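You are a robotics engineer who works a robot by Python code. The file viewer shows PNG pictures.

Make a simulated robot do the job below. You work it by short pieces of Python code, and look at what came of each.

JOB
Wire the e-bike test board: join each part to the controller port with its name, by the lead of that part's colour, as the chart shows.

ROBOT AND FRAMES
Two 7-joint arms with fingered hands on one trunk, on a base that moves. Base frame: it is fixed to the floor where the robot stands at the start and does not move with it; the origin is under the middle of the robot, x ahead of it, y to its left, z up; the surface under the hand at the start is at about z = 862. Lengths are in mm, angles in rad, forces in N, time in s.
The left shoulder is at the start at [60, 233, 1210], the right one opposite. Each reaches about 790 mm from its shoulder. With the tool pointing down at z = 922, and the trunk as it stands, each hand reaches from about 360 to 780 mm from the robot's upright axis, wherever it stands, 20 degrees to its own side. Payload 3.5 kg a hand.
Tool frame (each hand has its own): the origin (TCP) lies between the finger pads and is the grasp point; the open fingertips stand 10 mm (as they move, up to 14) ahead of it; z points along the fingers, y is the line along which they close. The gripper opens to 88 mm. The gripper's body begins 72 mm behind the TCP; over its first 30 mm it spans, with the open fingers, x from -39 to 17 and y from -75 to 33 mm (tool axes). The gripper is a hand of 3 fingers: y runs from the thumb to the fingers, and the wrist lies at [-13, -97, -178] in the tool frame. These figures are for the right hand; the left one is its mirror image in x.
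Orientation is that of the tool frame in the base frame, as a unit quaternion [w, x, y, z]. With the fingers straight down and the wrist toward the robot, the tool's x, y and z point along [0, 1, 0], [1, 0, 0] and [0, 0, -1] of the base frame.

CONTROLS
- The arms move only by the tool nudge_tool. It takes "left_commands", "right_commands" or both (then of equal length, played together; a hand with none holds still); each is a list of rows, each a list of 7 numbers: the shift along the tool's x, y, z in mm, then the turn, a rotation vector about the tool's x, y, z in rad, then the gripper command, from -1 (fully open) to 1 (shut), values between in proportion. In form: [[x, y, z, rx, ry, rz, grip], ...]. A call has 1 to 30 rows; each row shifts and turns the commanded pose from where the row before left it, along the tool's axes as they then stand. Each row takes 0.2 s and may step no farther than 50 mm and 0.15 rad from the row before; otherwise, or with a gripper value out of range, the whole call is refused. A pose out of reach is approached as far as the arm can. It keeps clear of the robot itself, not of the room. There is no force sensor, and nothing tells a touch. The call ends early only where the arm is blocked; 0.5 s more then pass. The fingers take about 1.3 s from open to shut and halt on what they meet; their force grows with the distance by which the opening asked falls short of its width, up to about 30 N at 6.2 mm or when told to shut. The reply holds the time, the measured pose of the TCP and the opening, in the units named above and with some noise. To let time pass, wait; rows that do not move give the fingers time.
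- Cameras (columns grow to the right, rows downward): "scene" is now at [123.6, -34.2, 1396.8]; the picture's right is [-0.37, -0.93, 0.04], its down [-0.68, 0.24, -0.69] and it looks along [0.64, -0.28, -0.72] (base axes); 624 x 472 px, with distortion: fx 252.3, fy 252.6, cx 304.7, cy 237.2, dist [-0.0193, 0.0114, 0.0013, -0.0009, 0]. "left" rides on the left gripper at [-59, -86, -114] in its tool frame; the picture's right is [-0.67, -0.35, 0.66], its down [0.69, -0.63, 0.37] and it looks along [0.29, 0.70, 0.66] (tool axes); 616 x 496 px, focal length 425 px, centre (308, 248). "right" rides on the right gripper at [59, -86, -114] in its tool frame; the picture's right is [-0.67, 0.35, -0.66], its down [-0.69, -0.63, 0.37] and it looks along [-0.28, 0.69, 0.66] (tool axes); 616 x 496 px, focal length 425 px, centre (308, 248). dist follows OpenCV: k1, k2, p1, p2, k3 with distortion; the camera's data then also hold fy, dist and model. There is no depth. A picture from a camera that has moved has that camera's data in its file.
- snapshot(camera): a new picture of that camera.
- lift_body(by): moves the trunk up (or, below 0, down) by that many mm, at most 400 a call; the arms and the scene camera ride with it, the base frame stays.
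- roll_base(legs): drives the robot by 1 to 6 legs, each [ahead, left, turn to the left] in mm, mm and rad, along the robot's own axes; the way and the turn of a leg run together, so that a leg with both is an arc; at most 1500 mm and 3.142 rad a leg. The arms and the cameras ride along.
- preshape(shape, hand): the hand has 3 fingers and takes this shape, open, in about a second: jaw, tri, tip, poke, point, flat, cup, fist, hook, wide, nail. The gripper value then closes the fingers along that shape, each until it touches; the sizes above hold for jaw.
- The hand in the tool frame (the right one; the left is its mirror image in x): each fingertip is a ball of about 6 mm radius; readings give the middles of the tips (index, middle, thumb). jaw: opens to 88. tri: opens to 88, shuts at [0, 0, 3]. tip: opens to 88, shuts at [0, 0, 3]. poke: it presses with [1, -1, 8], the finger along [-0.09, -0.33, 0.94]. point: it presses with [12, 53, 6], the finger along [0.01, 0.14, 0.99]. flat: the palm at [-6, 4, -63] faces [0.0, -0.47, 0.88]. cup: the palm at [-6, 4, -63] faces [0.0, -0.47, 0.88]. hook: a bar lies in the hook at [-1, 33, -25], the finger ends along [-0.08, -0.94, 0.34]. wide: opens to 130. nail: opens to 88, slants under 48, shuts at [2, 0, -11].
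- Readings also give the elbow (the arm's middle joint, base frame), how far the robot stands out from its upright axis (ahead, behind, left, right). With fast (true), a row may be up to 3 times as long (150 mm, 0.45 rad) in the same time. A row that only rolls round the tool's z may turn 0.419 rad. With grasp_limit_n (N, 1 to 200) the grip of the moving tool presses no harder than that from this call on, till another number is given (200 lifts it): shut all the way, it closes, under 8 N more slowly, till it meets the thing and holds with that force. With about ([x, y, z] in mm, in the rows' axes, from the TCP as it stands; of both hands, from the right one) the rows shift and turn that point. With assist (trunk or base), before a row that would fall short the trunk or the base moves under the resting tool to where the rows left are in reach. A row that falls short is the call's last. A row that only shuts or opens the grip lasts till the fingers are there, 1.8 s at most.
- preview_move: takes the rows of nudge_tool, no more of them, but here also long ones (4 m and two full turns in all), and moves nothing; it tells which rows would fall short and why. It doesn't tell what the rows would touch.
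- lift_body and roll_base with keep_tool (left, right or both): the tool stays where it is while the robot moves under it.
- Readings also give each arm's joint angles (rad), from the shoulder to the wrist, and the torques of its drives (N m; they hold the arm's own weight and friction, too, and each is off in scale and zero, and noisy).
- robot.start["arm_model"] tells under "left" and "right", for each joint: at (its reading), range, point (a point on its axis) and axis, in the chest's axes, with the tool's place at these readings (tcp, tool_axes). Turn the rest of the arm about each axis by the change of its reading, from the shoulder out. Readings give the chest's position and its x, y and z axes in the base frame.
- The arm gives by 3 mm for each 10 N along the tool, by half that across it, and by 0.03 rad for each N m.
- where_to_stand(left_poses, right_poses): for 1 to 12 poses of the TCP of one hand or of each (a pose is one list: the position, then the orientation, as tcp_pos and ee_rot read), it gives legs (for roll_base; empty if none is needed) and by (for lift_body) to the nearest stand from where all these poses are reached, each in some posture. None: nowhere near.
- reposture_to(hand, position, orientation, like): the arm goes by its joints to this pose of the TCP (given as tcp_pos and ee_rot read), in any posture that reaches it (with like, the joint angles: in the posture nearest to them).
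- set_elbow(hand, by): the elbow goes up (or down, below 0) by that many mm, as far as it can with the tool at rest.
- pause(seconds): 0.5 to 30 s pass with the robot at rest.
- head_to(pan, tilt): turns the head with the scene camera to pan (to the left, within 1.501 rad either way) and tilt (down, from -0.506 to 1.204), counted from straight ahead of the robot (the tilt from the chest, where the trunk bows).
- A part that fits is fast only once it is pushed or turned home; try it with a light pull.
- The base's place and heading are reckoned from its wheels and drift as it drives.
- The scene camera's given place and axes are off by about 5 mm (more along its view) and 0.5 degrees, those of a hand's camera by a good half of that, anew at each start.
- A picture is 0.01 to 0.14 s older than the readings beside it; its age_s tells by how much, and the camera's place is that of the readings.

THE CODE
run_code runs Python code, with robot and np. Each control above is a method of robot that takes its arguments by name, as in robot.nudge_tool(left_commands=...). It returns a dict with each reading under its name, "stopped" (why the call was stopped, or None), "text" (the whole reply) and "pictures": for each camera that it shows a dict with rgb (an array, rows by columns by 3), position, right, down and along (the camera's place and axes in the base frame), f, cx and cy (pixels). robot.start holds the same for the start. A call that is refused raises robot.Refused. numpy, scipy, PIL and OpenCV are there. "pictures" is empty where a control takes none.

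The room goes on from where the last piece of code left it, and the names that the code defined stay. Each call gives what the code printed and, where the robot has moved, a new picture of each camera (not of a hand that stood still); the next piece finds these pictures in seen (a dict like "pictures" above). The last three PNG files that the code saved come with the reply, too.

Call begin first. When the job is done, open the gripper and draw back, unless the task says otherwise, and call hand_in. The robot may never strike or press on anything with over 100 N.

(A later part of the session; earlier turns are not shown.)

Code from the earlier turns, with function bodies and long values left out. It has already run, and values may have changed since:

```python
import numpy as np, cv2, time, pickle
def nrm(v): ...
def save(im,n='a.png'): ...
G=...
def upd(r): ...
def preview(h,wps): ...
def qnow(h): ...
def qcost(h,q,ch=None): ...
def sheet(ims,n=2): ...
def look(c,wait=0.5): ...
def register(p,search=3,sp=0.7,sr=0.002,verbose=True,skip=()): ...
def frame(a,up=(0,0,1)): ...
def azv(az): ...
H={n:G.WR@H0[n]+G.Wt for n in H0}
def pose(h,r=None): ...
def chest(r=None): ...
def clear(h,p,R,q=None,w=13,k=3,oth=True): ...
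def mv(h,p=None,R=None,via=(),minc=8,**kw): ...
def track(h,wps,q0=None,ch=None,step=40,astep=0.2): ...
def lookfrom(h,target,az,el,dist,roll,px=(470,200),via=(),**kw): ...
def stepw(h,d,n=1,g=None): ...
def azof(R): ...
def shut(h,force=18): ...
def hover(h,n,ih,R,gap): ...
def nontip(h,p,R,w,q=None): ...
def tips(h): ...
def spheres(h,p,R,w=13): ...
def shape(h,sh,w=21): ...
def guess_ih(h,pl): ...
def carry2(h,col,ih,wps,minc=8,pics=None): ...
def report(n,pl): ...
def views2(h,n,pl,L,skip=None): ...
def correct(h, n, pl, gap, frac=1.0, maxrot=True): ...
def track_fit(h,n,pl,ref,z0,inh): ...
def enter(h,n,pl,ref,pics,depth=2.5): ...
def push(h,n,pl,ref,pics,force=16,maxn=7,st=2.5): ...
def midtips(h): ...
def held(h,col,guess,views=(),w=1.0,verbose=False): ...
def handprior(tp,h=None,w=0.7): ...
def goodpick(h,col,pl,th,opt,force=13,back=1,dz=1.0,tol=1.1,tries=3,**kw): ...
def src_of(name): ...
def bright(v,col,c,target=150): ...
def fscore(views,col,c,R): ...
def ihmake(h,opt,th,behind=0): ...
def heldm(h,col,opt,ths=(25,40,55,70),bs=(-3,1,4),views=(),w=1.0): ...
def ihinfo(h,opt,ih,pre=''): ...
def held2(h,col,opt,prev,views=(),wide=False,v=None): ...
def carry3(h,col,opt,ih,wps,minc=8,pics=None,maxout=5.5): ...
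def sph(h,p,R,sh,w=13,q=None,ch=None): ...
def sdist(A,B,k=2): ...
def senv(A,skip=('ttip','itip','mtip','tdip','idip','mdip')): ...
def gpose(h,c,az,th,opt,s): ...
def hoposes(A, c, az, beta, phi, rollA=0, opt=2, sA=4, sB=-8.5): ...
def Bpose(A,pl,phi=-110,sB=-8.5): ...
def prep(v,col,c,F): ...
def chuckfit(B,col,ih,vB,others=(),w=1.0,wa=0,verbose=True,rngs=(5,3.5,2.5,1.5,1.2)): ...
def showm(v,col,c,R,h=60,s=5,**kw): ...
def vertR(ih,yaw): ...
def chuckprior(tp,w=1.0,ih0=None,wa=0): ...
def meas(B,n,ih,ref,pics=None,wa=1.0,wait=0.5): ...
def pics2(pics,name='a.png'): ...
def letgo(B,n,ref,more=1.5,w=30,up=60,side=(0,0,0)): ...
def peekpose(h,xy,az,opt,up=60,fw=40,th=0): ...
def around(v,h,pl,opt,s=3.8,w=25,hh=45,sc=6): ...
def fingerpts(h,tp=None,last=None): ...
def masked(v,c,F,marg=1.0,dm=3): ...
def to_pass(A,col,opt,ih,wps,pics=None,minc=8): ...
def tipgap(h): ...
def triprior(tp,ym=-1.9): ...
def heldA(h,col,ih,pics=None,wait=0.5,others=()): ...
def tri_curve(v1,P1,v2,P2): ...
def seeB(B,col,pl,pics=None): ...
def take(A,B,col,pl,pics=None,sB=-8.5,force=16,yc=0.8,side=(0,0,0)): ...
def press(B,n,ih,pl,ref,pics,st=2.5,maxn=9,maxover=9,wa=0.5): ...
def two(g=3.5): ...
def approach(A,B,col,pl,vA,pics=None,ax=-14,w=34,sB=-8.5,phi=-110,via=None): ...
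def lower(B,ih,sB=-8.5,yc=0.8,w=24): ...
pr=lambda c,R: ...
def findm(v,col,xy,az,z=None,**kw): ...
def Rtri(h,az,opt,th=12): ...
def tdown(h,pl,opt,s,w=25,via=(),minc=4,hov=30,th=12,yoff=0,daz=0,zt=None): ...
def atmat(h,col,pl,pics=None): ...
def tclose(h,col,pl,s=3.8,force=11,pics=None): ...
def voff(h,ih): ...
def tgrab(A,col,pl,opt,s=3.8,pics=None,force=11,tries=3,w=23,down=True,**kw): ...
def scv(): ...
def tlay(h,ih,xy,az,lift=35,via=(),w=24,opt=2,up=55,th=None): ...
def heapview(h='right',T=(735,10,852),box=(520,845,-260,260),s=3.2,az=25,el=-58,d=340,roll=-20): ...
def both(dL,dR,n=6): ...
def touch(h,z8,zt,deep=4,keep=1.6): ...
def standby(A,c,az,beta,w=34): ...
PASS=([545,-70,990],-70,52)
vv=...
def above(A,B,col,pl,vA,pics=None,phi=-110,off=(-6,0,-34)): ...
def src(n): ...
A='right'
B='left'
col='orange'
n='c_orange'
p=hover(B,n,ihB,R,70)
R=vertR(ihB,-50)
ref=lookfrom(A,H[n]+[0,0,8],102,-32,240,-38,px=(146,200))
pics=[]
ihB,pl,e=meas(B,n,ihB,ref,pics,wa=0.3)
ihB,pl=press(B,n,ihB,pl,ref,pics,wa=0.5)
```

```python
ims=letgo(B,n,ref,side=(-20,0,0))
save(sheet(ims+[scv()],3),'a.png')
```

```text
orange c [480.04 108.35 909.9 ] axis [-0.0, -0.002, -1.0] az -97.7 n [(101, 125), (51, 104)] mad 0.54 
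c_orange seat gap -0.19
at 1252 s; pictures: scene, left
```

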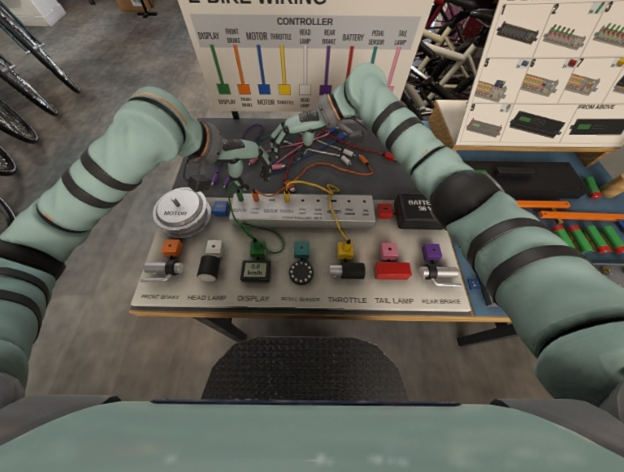

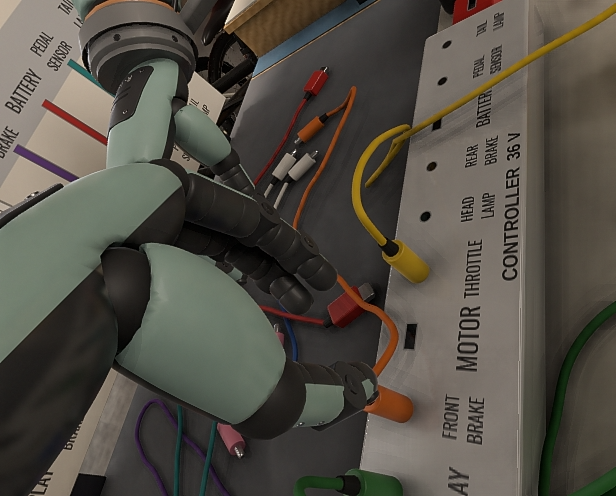

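View /workdir/runs/start0/a.png

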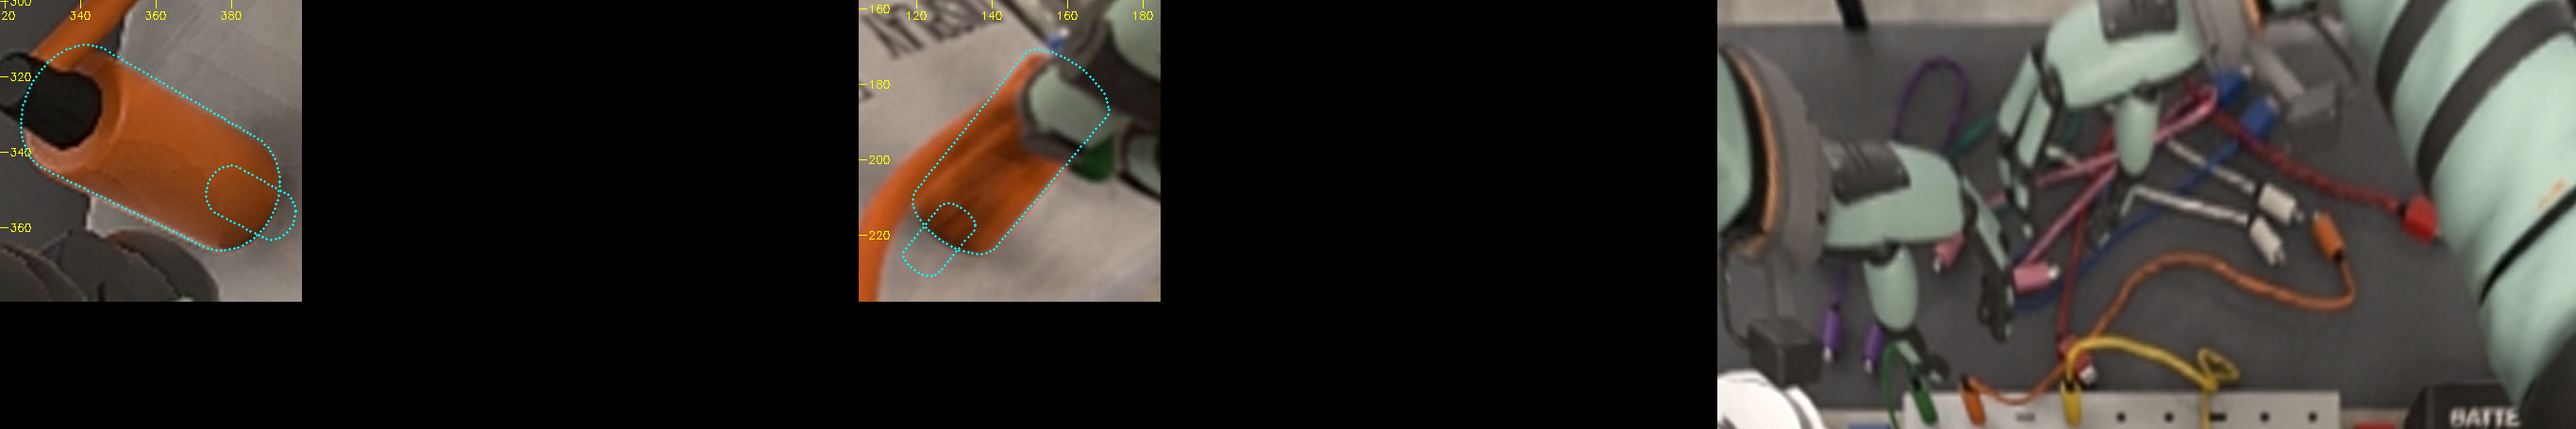

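```python
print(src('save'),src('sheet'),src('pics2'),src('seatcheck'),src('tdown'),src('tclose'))
pB,RB=pose('left'); mv('left',pB+[0,70,40],RB,quiet=True)
v=heapview('right',T=(660,-40,852),box=(470,845,-300,260),s=2.6)
```

```text
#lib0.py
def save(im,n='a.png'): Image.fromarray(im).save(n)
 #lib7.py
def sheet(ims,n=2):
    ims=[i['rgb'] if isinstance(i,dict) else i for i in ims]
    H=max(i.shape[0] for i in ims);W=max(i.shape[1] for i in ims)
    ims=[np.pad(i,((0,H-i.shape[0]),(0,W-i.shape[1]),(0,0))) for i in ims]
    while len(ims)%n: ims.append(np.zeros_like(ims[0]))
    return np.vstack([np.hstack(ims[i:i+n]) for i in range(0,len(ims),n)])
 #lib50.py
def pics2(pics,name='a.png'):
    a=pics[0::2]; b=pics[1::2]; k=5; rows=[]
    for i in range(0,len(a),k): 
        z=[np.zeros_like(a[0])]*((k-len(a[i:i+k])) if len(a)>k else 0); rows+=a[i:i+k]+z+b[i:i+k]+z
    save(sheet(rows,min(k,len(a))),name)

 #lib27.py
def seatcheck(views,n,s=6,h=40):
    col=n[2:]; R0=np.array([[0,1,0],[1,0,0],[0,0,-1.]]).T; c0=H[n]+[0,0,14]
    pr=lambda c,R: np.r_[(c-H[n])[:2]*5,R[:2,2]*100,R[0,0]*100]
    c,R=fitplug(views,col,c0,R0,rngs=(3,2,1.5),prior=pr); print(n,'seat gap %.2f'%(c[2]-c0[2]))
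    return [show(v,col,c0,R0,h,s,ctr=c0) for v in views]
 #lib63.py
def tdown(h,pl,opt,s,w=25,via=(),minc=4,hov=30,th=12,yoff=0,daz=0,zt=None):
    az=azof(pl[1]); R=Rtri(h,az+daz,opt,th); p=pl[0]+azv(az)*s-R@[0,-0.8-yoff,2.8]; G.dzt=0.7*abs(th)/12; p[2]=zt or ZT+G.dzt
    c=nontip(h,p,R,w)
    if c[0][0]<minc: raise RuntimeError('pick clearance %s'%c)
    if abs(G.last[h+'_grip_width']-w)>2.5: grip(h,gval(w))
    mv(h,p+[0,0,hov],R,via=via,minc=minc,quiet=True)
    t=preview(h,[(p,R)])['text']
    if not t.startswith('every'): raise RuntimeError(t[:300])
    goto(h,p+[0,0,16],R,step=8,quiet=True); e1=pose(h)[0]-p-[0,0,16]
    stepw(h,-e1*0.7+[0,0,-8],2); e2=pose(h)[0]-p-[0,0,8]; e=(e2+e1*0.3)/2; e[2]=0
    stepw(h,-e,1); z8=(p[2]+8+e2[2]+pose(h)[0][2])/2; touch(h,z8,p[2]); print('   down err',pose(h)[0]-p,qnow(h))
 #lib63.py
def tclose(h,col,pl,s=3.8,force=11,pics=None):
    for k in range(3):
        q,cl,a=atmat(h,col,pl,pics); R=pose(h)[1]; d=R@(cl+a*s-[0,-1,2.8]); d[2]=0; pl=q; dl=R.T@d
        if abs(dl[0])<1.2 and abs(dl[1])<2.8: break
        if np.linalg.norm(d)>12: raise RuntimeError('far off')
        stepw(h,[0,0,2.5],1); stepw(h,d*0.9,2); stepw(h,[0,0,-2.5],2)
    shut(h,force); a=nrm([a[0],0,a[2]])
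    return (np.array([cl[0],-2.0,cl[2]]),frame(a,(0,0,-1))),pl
at 1257 s; pictures: scene, right, left, a.png
```

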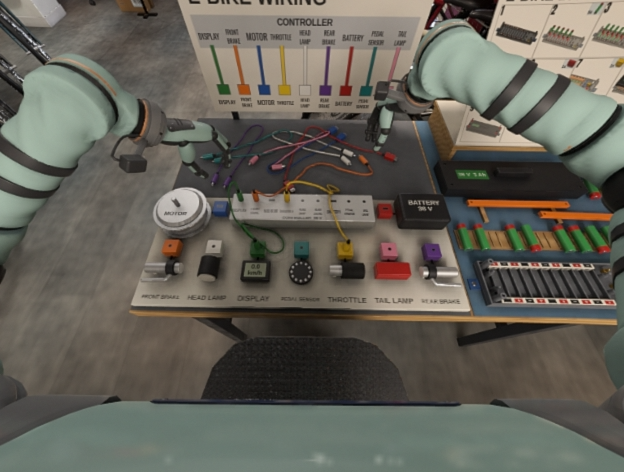

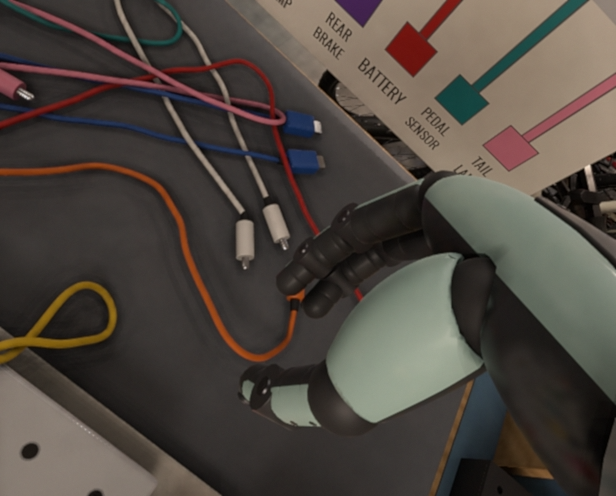

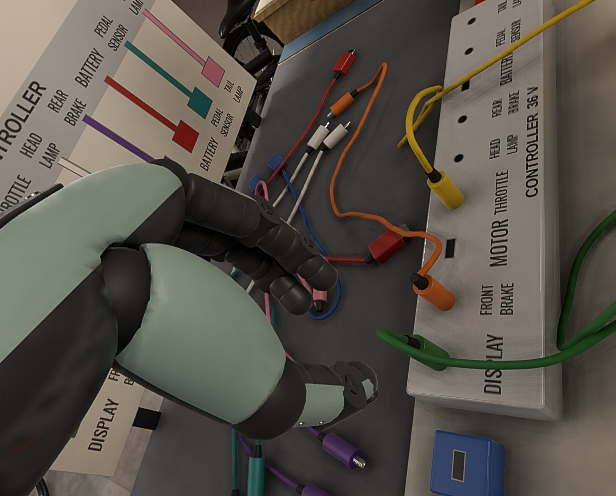

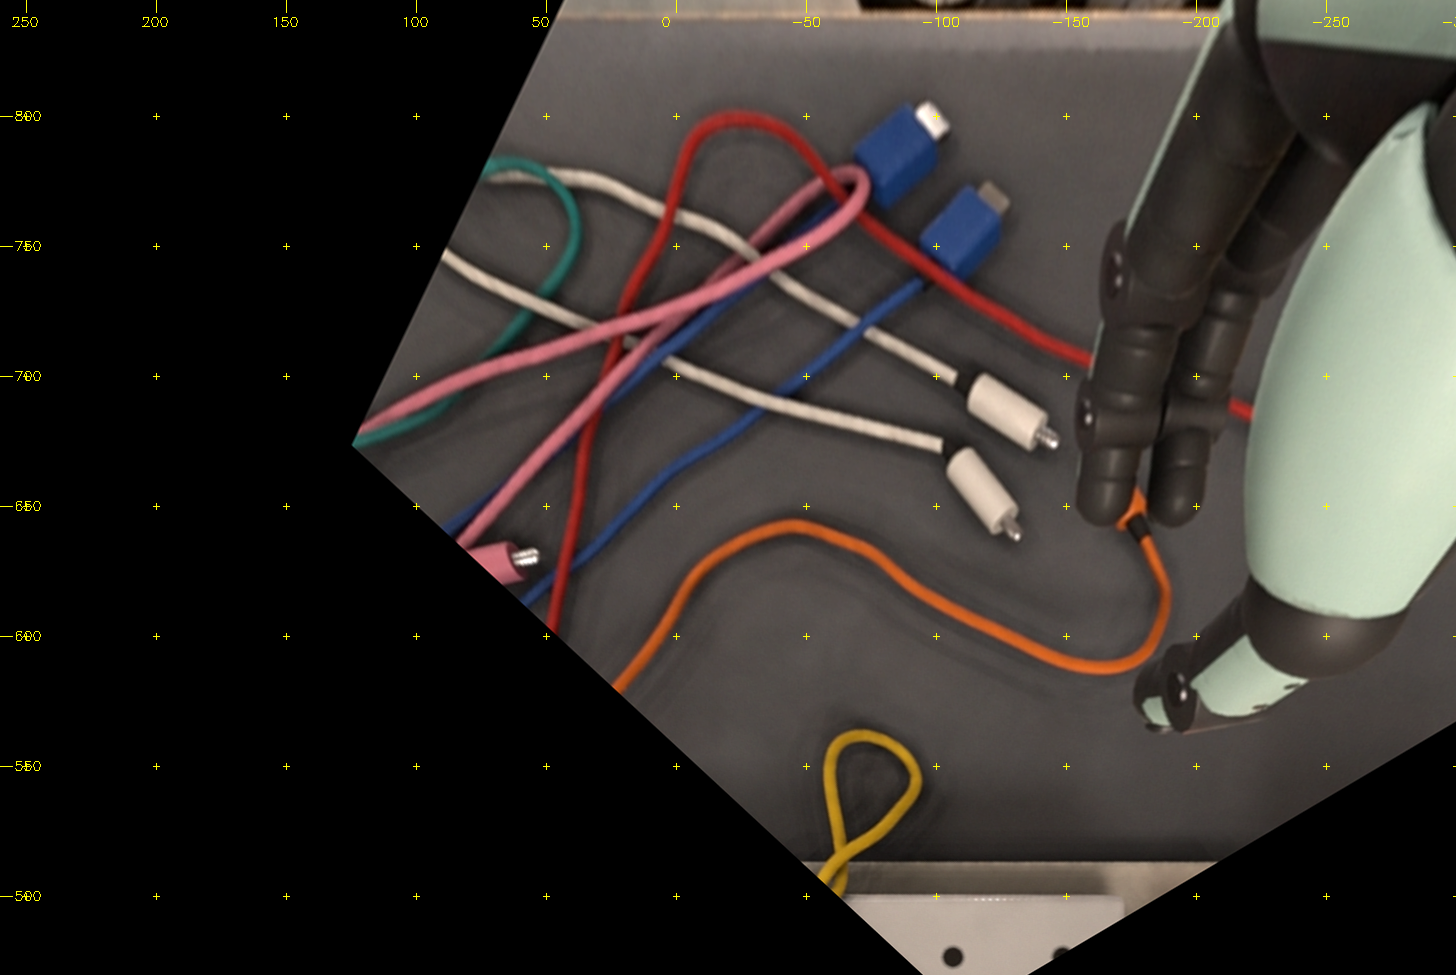

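```python
pics=[]
standby(A,*PASS)
p,R=peekpose(A,(658,-167),25,2,up=70,fw=35); mv(A,p,R,quiet=True); print(qnow(A))
pl,vv=findm(look(A),col,(658,-167),25)
print(pl[0],azof(pl[1]))
save(around(vv,A,pl,2,w=22),'a.png')
```

```text
standby [ 0.77  0.46 -0.3   1.86  1.89 -1.35 -0.41] 0.71
Traceback (most recent call last):
  File "code199", line 3, in <module>
    p,R=peekpose(A,(658,-167),25,2,up=70,fw=35); mv(A,p,R,quiet=True); print(qnow(A))
                                                 ~~^^^^^^^^^^^^^^^^^^
RuntimeError: right hand would fall short: row 1 (row 1: the arm is stretched; short by 52.0 mm and 0.663 rad; no clear posture reaches the last pose from here; it does with the base 100.0 mm ahead and 0.0 to the left and the trunk moved by -150.0; with assist the robot looks for a place from which the rows are i
at 1260 s; pictures: scene, left
```

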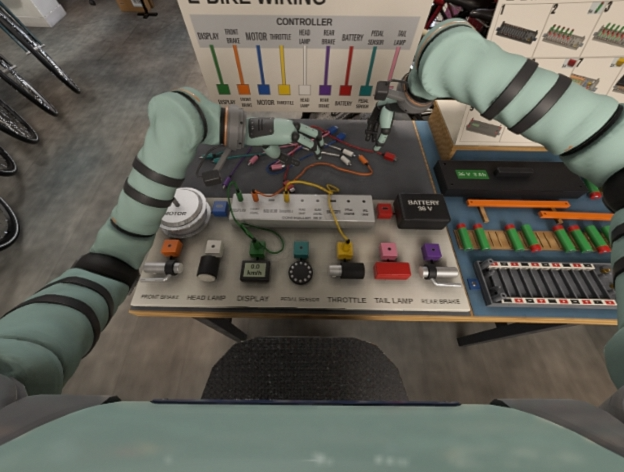

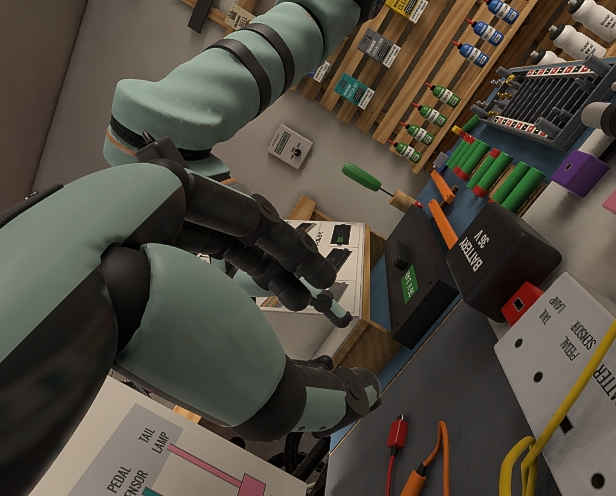

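```python
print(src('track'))
upd(robot.lift_body(by=1112-chest()[0][2],keep_tool='both')); print(chest()[0])
for opt,azs in((2,(-30,-20,-10,0,10,25)),(1,(25,35,45,60))):
  for az in azs:
    R=Rtri(A,az,opt,2); p=np.array([660,-166,861.]); t=track(A,[(p+[0,0,60],R),(p,R)])
    print(opt,az,None if t is None else (round(qcost(A,t[-1]),2),np.round(t[-1],2)), preview(A,[(p+[0,0,60],R),(p,R)])['text'][:60])
```

```text
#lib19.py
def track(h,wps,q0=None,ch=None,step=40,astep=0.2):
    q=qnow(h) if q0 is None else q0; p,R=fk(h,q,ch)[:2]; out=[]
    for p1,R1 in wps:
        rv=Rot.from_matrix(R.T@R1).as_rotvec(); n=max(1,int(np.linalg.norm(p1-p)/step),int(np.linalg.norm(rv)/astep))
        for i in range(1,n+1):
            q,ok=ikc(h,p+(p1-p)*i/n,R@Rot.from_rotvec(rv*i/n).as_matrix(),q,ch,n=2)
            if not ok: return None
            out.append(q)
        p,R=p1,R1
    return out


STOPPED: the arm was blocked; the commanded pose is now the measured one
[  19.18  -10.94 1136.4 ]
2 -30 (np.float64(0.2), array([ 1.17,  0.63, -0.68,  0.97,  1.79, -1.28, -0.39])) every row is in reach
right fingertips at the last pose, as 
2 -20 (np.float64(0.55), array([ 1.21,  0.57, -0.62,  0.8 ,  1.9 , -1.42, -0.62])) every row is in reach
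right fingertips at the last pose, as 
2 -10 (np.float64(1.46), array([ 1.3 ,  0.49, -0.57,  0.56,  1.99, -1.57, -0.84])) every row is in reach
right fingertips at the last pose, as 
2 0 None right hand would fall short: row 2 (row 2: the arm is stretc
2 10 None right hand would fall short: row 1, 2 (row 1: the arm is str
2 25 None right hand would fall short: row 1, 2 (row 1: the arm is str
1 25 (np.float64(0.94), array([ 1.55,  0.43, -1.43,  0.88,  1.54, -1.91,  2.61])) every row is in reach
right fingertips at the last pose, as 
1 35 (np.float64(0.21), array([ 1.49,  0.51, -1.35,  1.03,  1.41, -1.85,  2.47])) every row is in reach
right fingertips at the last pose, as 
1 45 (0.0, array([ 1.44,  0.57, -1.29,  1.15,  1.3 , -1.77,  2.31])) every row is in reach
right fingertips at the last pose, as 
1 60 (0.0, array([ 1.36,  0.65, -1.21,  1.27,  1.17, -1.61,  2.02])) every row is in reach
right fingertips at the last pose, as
at 1261 s; pictures: scene
```

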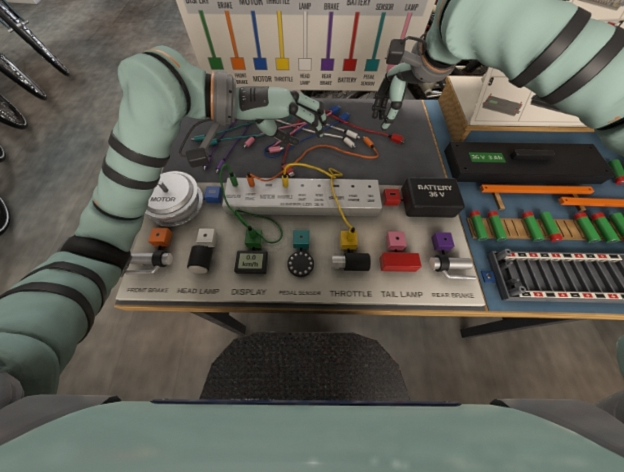

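```python
print(G.last['text'][:2500]); print(qnow('left'),qnow('right')); print(pose('left')[0],pose('right')[0])
for h in('left','right'): print(clear(h,*pose(h),qnow(h),k=3))
print([ (j['range']) for j in robot.start['arm_model']['right']['joints']] if 'joints' in robot.start['arm_model']['right'] else robot.start['arm_model']['right'].keys())
```

```text
time_s: 1261.0
left_tcp_pos: [439.1, -262.3, 1041.9]
left_ee_rot: [0.31, 0.944, -0.062, 0.095]
left_grip_width: 32.9
left_shape: tri
left_fingertips: [[-7.4, 22.0, 3.7], [7.2, 22.3, 3.9], [0.5, -24.1, 1.7]]
left_joint angles: [0.862, 0.503, -0.276, 1.943, 1.897, -1.367, -0.279]
left_joint torques: [10.8, 4.2, 2.92, 2.17, 0.19, 0.53, 0.24]
left_elbow: [304.2, 96.6, 952.3]
right_tcp_pos: [511.7, -416.9, 1001.7]
right_ee_rot: [-0.136, 0.726, 0.674, -0.002]
right_grip_width: 29.8
right_shape: tri
right_fingertips: [[8.1, 21.4, 3.9], [-6.9, 21.9, 3.5], [-0.4, -21.5, 1.8]]
right_joint angles: [1.405, 1.011, -0.939, 1.724, 1.782, -1.646, 1.501]
right_joint torques: [13.74, 5.21, 5.39, 0.8, -0.17, 0.07, 0.05]
right_elbow: [245.3, -655.5, 1138.3]
trunk travel left (down, up): [-212.0, 242.0]
robot x, y, heading: [-27.8, -204.0, -0.121]
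stands out: [617.0, 247.0, 410.0, 484.0]
chest position: [-4.2, -208.3, 1136.4]
chest axes: [[0.9801, -0.1213, -0.1573], [0.1228, 0.9924, 0.0001], [0.1561, -0.0194, 0.9875]]
head pan, tilt: [0.0, 0.948]
stopped: the arm was blocked; the commanded pose is now the measured one
[ 0.86  0.5  -0.28  1.94  1.9  -1.37 -0.28] [ 1.41  1.01 -0.94  1.72  1.78 -1.65  1.5 ]
[ 465.74   -6.92 1041.9 ] [ 557.8  -150.78 1001.7 ]
[(7.9, 'arm3', 'parts'), (7.9, 'arm4', 'parts'), (20.3, 'arm5', 'parts')]
[(97.1, 'cam', 'left_mpip'), (110.2, 'ttip', 'ctrl'), (116.4, 'mtip', 'ctrl')]
dict_keys(['at', 'range', 'point', 'axis', 'slides', 'tcp', 'tool_axes'])
at 1261 s; pictures: none, as the robot has not moved
```

```python
sc0=look('scene',0)
upd(robot.lift_body(by=1172-chest()[0][2],keep_tool='both')); print(chest()[0], G.last['stopped'])
for h in('left','right'): print(clear(h,*pose(h),qnow(h),k=3))
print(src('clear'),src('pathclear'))
upd(robot.set_elbow(hand='left',by=60)); print(G.last['left_elbow'],qnow('left'))
sc=look('scene')
f=lambda s:cv2.resize(s['rgb'][170:330,60:260],None,fx=4,fy=4,interpolation=cv2.INTER_CUBIC)
save(sheet([f(sc0),f(sc)]),'a.png')
```

```text
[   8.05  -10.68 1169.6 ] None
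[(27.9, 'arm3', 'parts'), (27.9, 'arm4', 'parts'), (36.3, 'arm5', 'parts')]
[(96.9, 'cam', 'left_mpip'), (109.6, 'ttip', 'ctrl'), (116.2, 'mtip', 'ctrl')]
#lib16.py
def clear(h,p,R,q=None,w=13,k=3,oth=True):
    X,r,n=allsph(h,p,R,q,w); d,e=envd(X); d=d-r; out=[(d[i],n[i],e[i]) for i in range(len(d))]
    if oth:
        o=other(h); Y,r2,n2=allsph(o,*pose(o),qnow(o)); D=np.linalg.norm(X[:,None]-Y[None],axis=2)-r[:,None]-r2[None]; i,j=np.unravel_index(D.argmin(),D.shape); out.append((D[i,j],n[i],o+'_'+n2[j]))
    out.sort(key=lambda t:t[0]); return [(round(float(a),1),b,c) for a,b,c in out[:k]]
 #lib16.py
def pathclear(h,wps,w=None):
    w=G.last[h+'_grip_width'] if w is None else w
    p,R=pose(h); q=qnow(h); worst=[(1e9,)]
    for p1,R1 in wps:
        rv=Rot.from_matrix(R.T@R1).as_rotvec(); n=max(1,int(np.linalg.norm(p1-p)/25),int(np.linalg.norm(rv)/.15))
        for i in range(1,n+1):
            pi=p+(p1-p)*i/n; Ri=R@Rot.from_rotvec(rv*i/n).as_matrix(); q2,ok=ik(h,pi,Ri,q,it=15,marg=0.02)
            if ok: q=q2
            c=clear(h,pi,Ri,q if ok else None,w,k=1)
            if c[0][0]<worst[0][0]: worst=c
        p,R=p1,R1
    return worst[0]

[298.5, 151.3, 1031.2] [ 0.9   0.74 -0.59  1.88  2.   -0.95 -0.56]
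at 1264 s; pictures: scene, a.png
```

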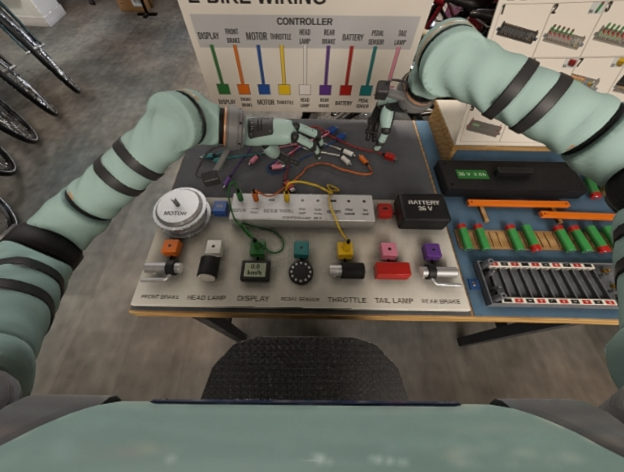

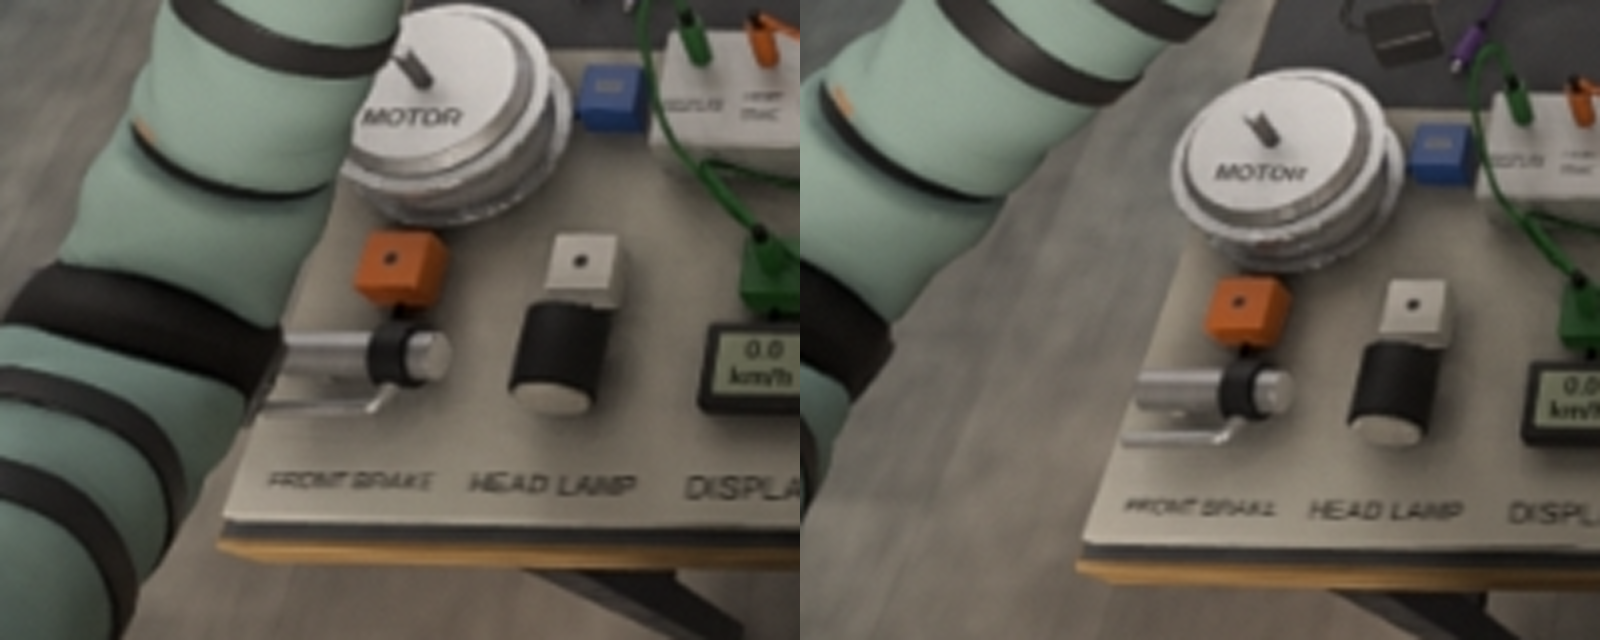

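```python
code='''
def armclear(h):
    c=[x for x in clear(h,*pose(h),qnow(h),k=40,oth=False) if x[1].startswith('arm')]
    return c[0] if c else (99,'','')
def trunk(Z):
    for k in range(10):
        d=Z-chest()[0][2]
        if abs(d)<4: break
        if d<0:
            d=max(d,-22)
            for h in('left','right'):
                if armclear(h)[0]<50:
                    upd(robot.set_elbow(hand=h,by=45))
                    if armclear(h)[0]<35: raise RuntimeError('elbow low %s %s'%(h,armclear(h)))
        upd(robot.lift_body(by=float(d),keep_tool='both'))
        if G.last.get('stopped'): raise RuntimeError('trunk stopped')
    print('trunk',chest()[0].round(),armclear('left'),armclear('right'))
'''
open('lib68.py','w').write(code); exec(code)
print(armclear('left'),armclear('right'))
v=register(look('right'))
for th in(2,12,20):
  for az in(-10,0,10,25):
    R=Rtri(A,az,2,th); p=np.array([660,-166,861.]); t=track(A,[(p+[0,0,60],R),(p,R)])
    print(th,az,None if t is None else (round(qcost(A,t[-1]),2),np.round(t[-1],2)), preview(A,[(p+[0,0,60],R),(p,R)])['text'][:22])
```

```text
(98.9, 'arm3', 'parts') (184.3, 'arm12', 'stand')
right reg 1 rms 0.01 d [0.28 0.13 0.12] [-0.12  0.56 -0.34]
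2 -10 None right hand would fall 
2 0 None right hand would fall 
2 10 None right hand would fall 
2 25 None right hand would fall 
12 -10 (np.float64(1.05), array([ 1.17,  0.48, -0.61,  0.63,  1.92, -1.31, -1.07])) every row is in reach

12 0 None every row is in reach

12 10 None right hand would fall 
12 25 None right hand would fall 
20 -10 (np.float64(0.51), array([ 1.06,  0.56, -0.64,  0.87,  1.86, -1.14, -1.1 ])) every row is in reach

20 0 (np.float64(1.11), array([ 1.13,  0.48, -0.55,  0.64,  1.98, -1.34, -1.33])) every row is in reach

20 10 None every row is in reach

20 25 None right hand would fall
at 1264 s; pictures: scene
```

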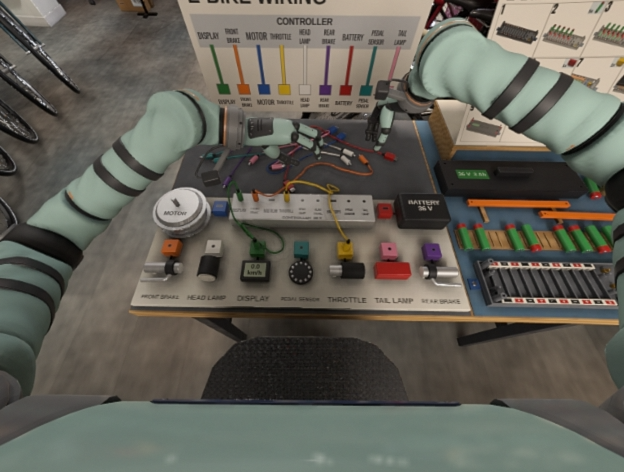

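```python
trunk(1135)
p,R=peekpose(A,(658,-167),-15,2,up=70,fw=35,th=8); mv(A,p,R,quiet=True); print(qnow(A))
pl,vv=findm(look(A),col,(658,-167),25)
print(pl[0],azof(pl[1]))
save(around(vv,A,pl,2,w=22,hh=70,sc=5),'a.png')
```

```text
trunk [  18.   -9. 1134.] (88.2, 'arm3', 'parts') (182.7, 'arm12', 'stand')
[ 1.41  0.56 -0.63  0.62  1.95 -1.53 -0.72]
orange at [ 655.4  -168.85  858.29] az 30.2 sc [114, 114, 114, 114]
[ 655.4  -168.85  858.29] 30.24424755898533
at 1270 s; pictures: scene, right, a.png
```

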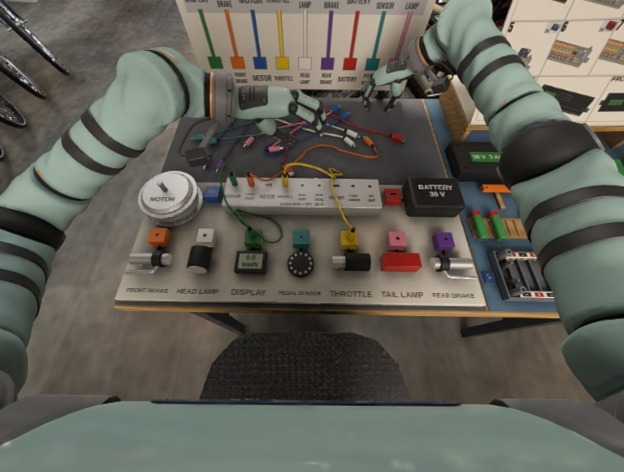

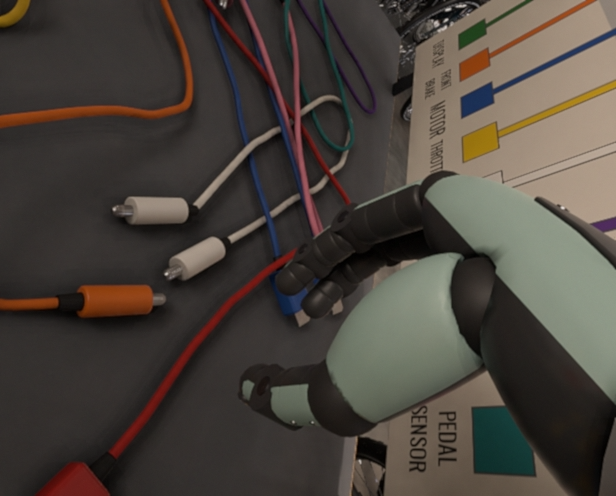

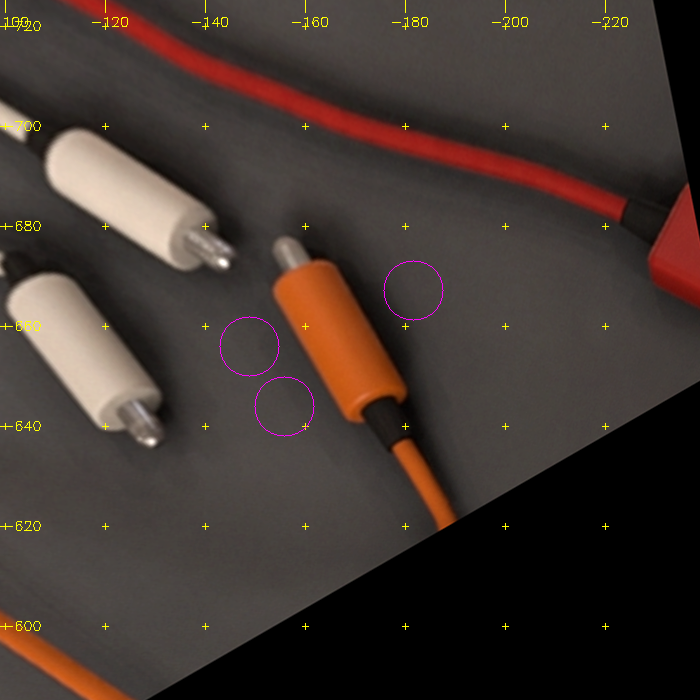

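```python
pics=[]
tdown(A,pl,2,s=2.5,w=28,th=10,daz=-28,minc=2)
shut(A,6); print(tips(A))
v=register(look(A),verbose=False)
pl2,vv=findm(v,col,pose(A)[0][:2],5); print(pl2[0],azof(pl2[1]),pose(A)[0])
save(showm(vv,col,*pl2,h=70,s=5),'a.png')
```

```text
touch at 860.8 over 3.6 now 860.8
   down err [-0.56  1.2  -0.38] [ 1.25  0.52 -0.55  0.67  2.04 -1.61 -1.04]
width 5.8 [[7.7, 6.8, 4.0], [-7.6, 9.4, 2.8], [-1.1, -13.2, 3.3]]
w 5.8 i [7.7 6.8 4. ] m [-7.6  9.4  2.8] t [ -1.1 -13.2   3.3]
orange at [ 657.29 -172.68  858.29] az 17.3 sc [40, 39, 39, 39]
[ 657.29 -172.68  858.29] 17.33296111368949 [ 655.48 -167.34  862.3 ]
at 1278 s; pictures: scene, right, a.png
```

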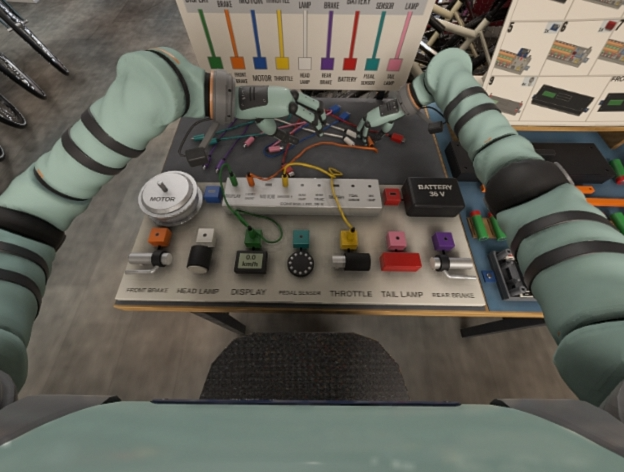

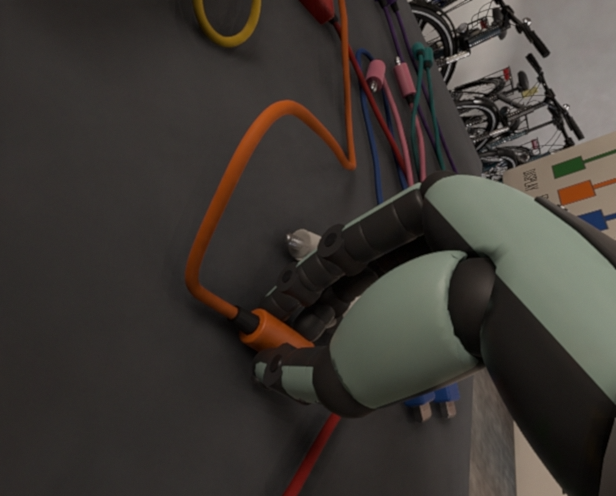

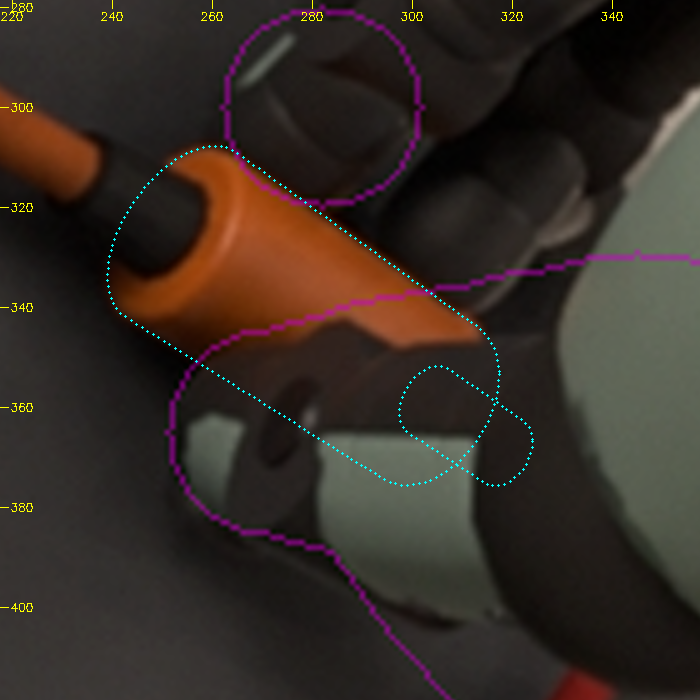

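```python
pics=[]
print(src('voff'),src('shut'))
shut(A,11); p,R=pose(A); ih=(R.T@(pl2[0]-p),R.T@pl2[1]); print(ih[0])
stepw(A,[0,0,13],3); ih,q,v=heldA(A,col,ih,pics); print(voff(A,ih),tips(A))
save(sheet(pics),'a.png')
```

```text
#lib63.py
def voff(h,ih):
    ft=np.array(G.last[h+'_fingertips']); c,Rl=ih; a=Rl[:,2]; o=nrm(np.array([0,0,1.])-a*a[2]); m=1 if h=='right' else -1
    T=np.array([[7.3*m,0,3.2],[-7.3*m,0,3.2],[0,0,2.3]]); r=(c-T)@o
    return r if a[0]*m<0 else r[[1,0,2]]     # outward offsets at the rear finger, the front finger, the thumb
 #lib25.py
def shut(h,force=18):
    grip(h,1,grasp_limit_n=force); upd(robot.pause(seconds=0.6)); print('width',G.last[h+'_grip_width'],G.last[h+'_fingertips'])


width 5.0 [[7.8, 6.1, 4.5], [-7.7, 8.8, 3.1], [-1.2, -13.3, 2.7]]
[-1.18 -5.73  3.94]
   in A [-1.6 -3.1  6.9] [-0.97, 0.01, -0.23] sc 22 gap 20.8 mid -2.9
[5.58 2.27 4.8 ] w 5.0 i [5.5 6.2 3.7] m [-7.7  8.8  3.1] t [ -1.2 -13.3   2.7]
at 1281 s; pictures: scene, right, a.png
```

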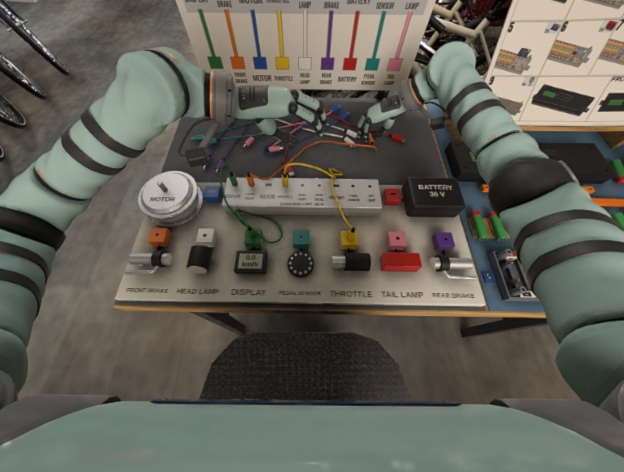

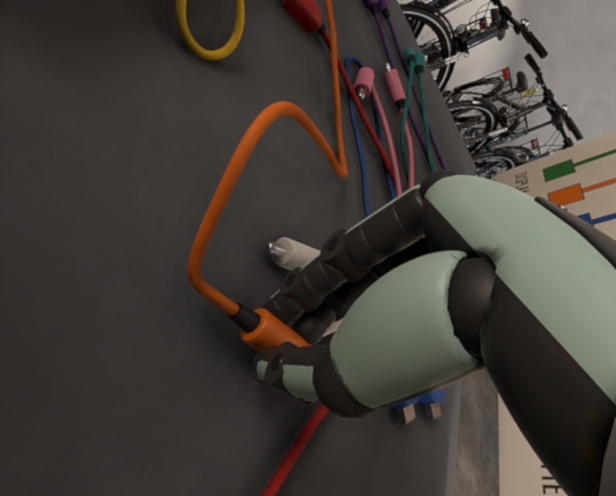

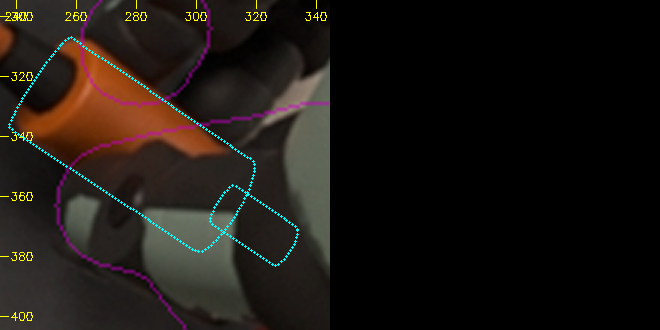

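```python
pics=[]
p,R=pose(A); a=np.array([-0.95,0.25,-0.17]); a=nrm(R.T@azv(17)); print(a)
ih=(np.array([-1.2,-4.5,3.9]),frame(a,(0,0,-1)))
pl=tlay(A,ih,(615,-195),-50,lift=20,w=28,up=60,th=2)
p,R=peekpose(A,(615,-195),-40,2,up=70,fw=35); mv(A,p,R,quiet=True); print(qnow(A))
pl,vv=findm(look(A),col,(615,-195),-38)
save(around(vv,A,pl,2,w=22,hh=70,sc=5),'a.png')
```

```text
[-0.95  0.25  0.18]
   carried [19.8 -2.4]
[ 1.17  0.84 -0.65  1.22  1.82 -1.41 -0.02]
orange at [ 611.9  -191.67  858.21] az -18.1 sc [111, 111, 111, 111]
at 1292 s; pictures: scene, right, a.png
```

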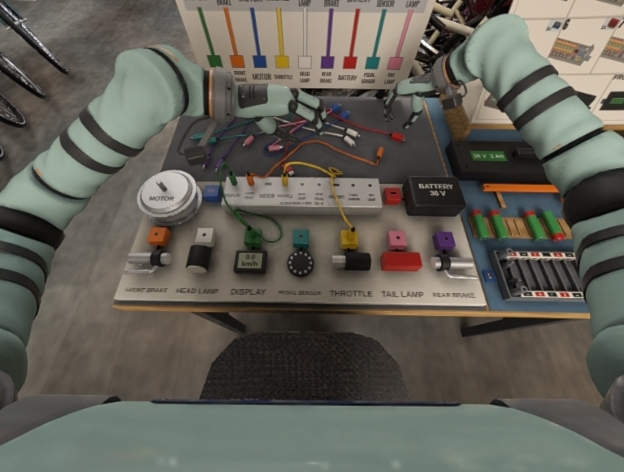

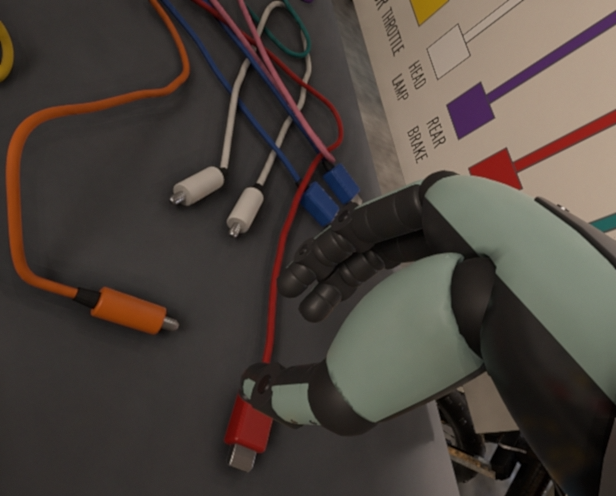

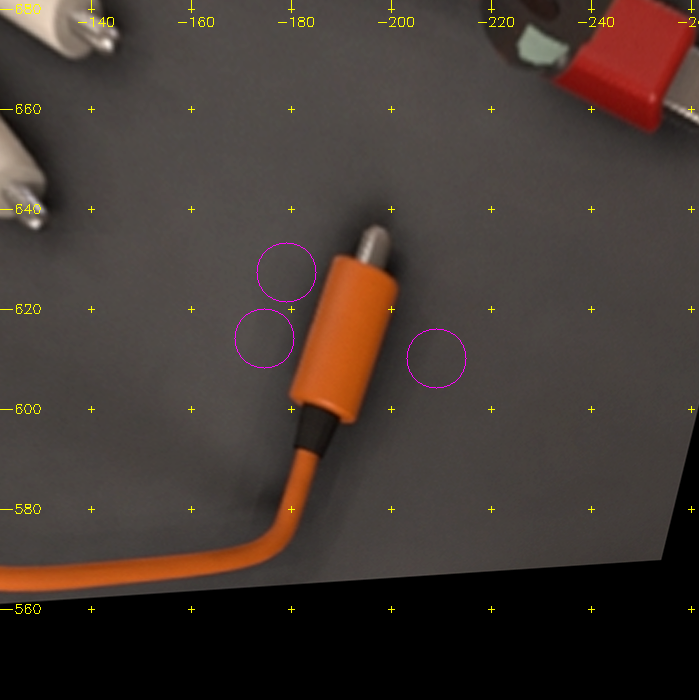

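```python
pics=[]
trunk(1160)
ih,q,v=tgrab(A,col,pl,2,s=3.5,pics=pics,th=2,w=22,minc=2,tries=1)
save(sheet(pics),'a.png')
```

```text
trunk [  11.  -11. 1161.] (96.0, 'arm3', 'parts') (54.4, 'arm13', 'stand')
   touch at 861.2 over 4.5 now 861.9
   down err [1.86 0.34 1.18] [ 1.03  0.66 -0.61  1.03  1.91 -1.41 -0.6 ]
   at mat: c [ 4.03 -1.3   2.85] skew -1.4 s 4.0 sc 82
width 9.5 [[8.2, 9.9, 2.8], [-7.5, 10.9, 3.3], [-0.2, -10.1, 1.6]]
   in A [ 3.2 -0.5  5.1] [-1.0, 0.02, 0.01] sc 77 gap 20.5 mid 0.2
   closed at z 860.4 offs [1.8 2.  2.8] w 9.4 i [8.2 9.9 2.8] m [-7.5 10.9  3.3] t [ -0.2 -10.1   1.6]
at 1303 s; pictures: scene, right, a.png
```

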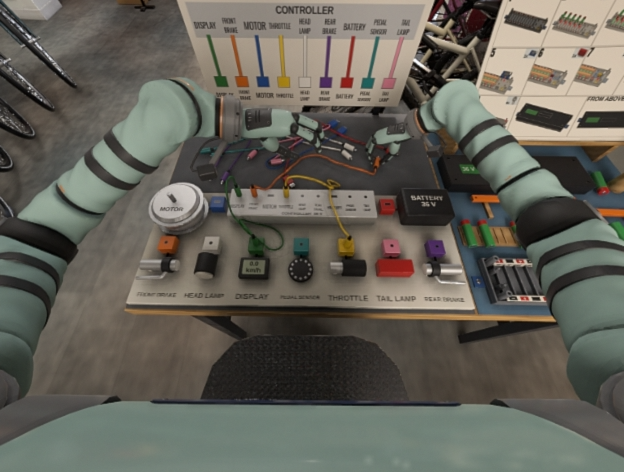

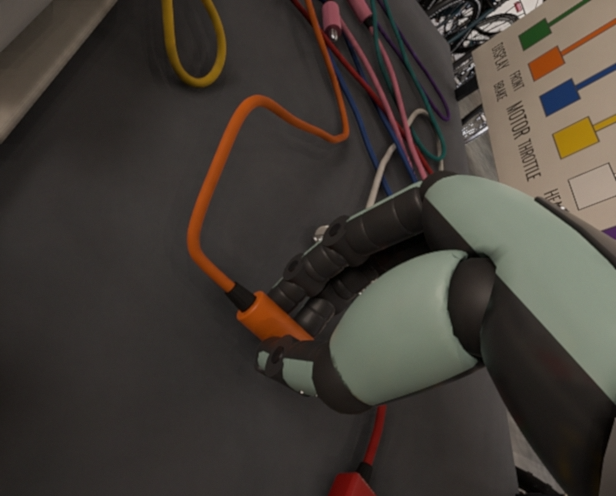

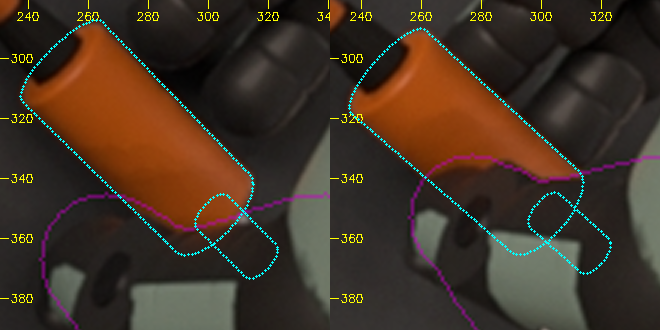

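```python
pics=[]
ih,pl,vA=to_pass(A,col,2,ih,[([590,-150,925],-45,22),PASS],pics)
save(sheet(pics),'a.png')
```

```text
[ 592. -154.  925.]   in A [ 3.2 -0.2  5.9] [-1.0, 0.0, 0.02] sc 48 gap 20.4 mid 0.1
[548. -72. 990.]   in A [ 2.9 -0.4  6.2] [-1.0, 0.0, 0.01] sc 41 gap 20.4 mid 0.0
   q [ 0.93  0.82 -0.63  1.63  1.85 -0.97  0.86]
at 1309 s; pictures: scene, right, a.png
```

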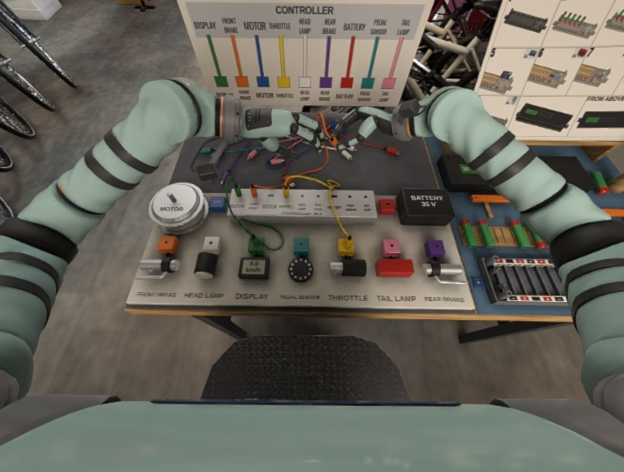

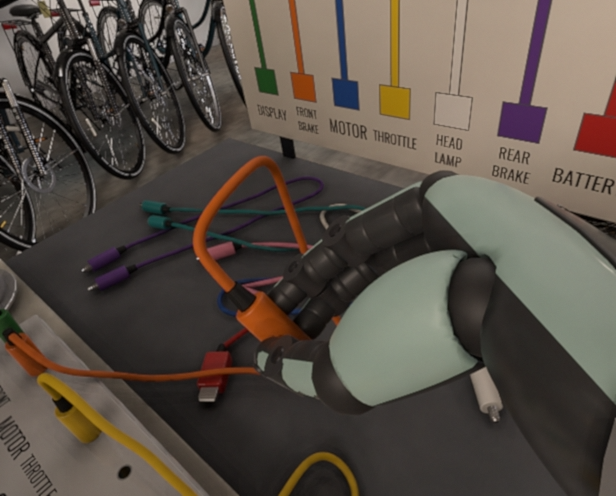

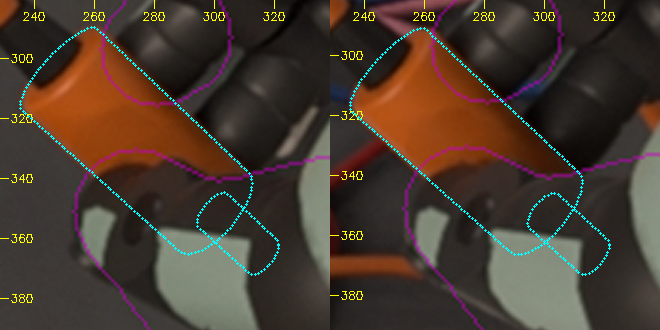

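```python
pics=[]
ihB,pl=approach(A,B,col,pl,vA,pics,via=[])
save(sheet(pics),'a.png')
```

```text
in B [-1.1  1.1 27.8] [-0.01, 0.0, 1.0] in A [ 3.8 -1.8  4.1] sc [43, 49]
at 1312 s; pictures: scene, left, a.png
```

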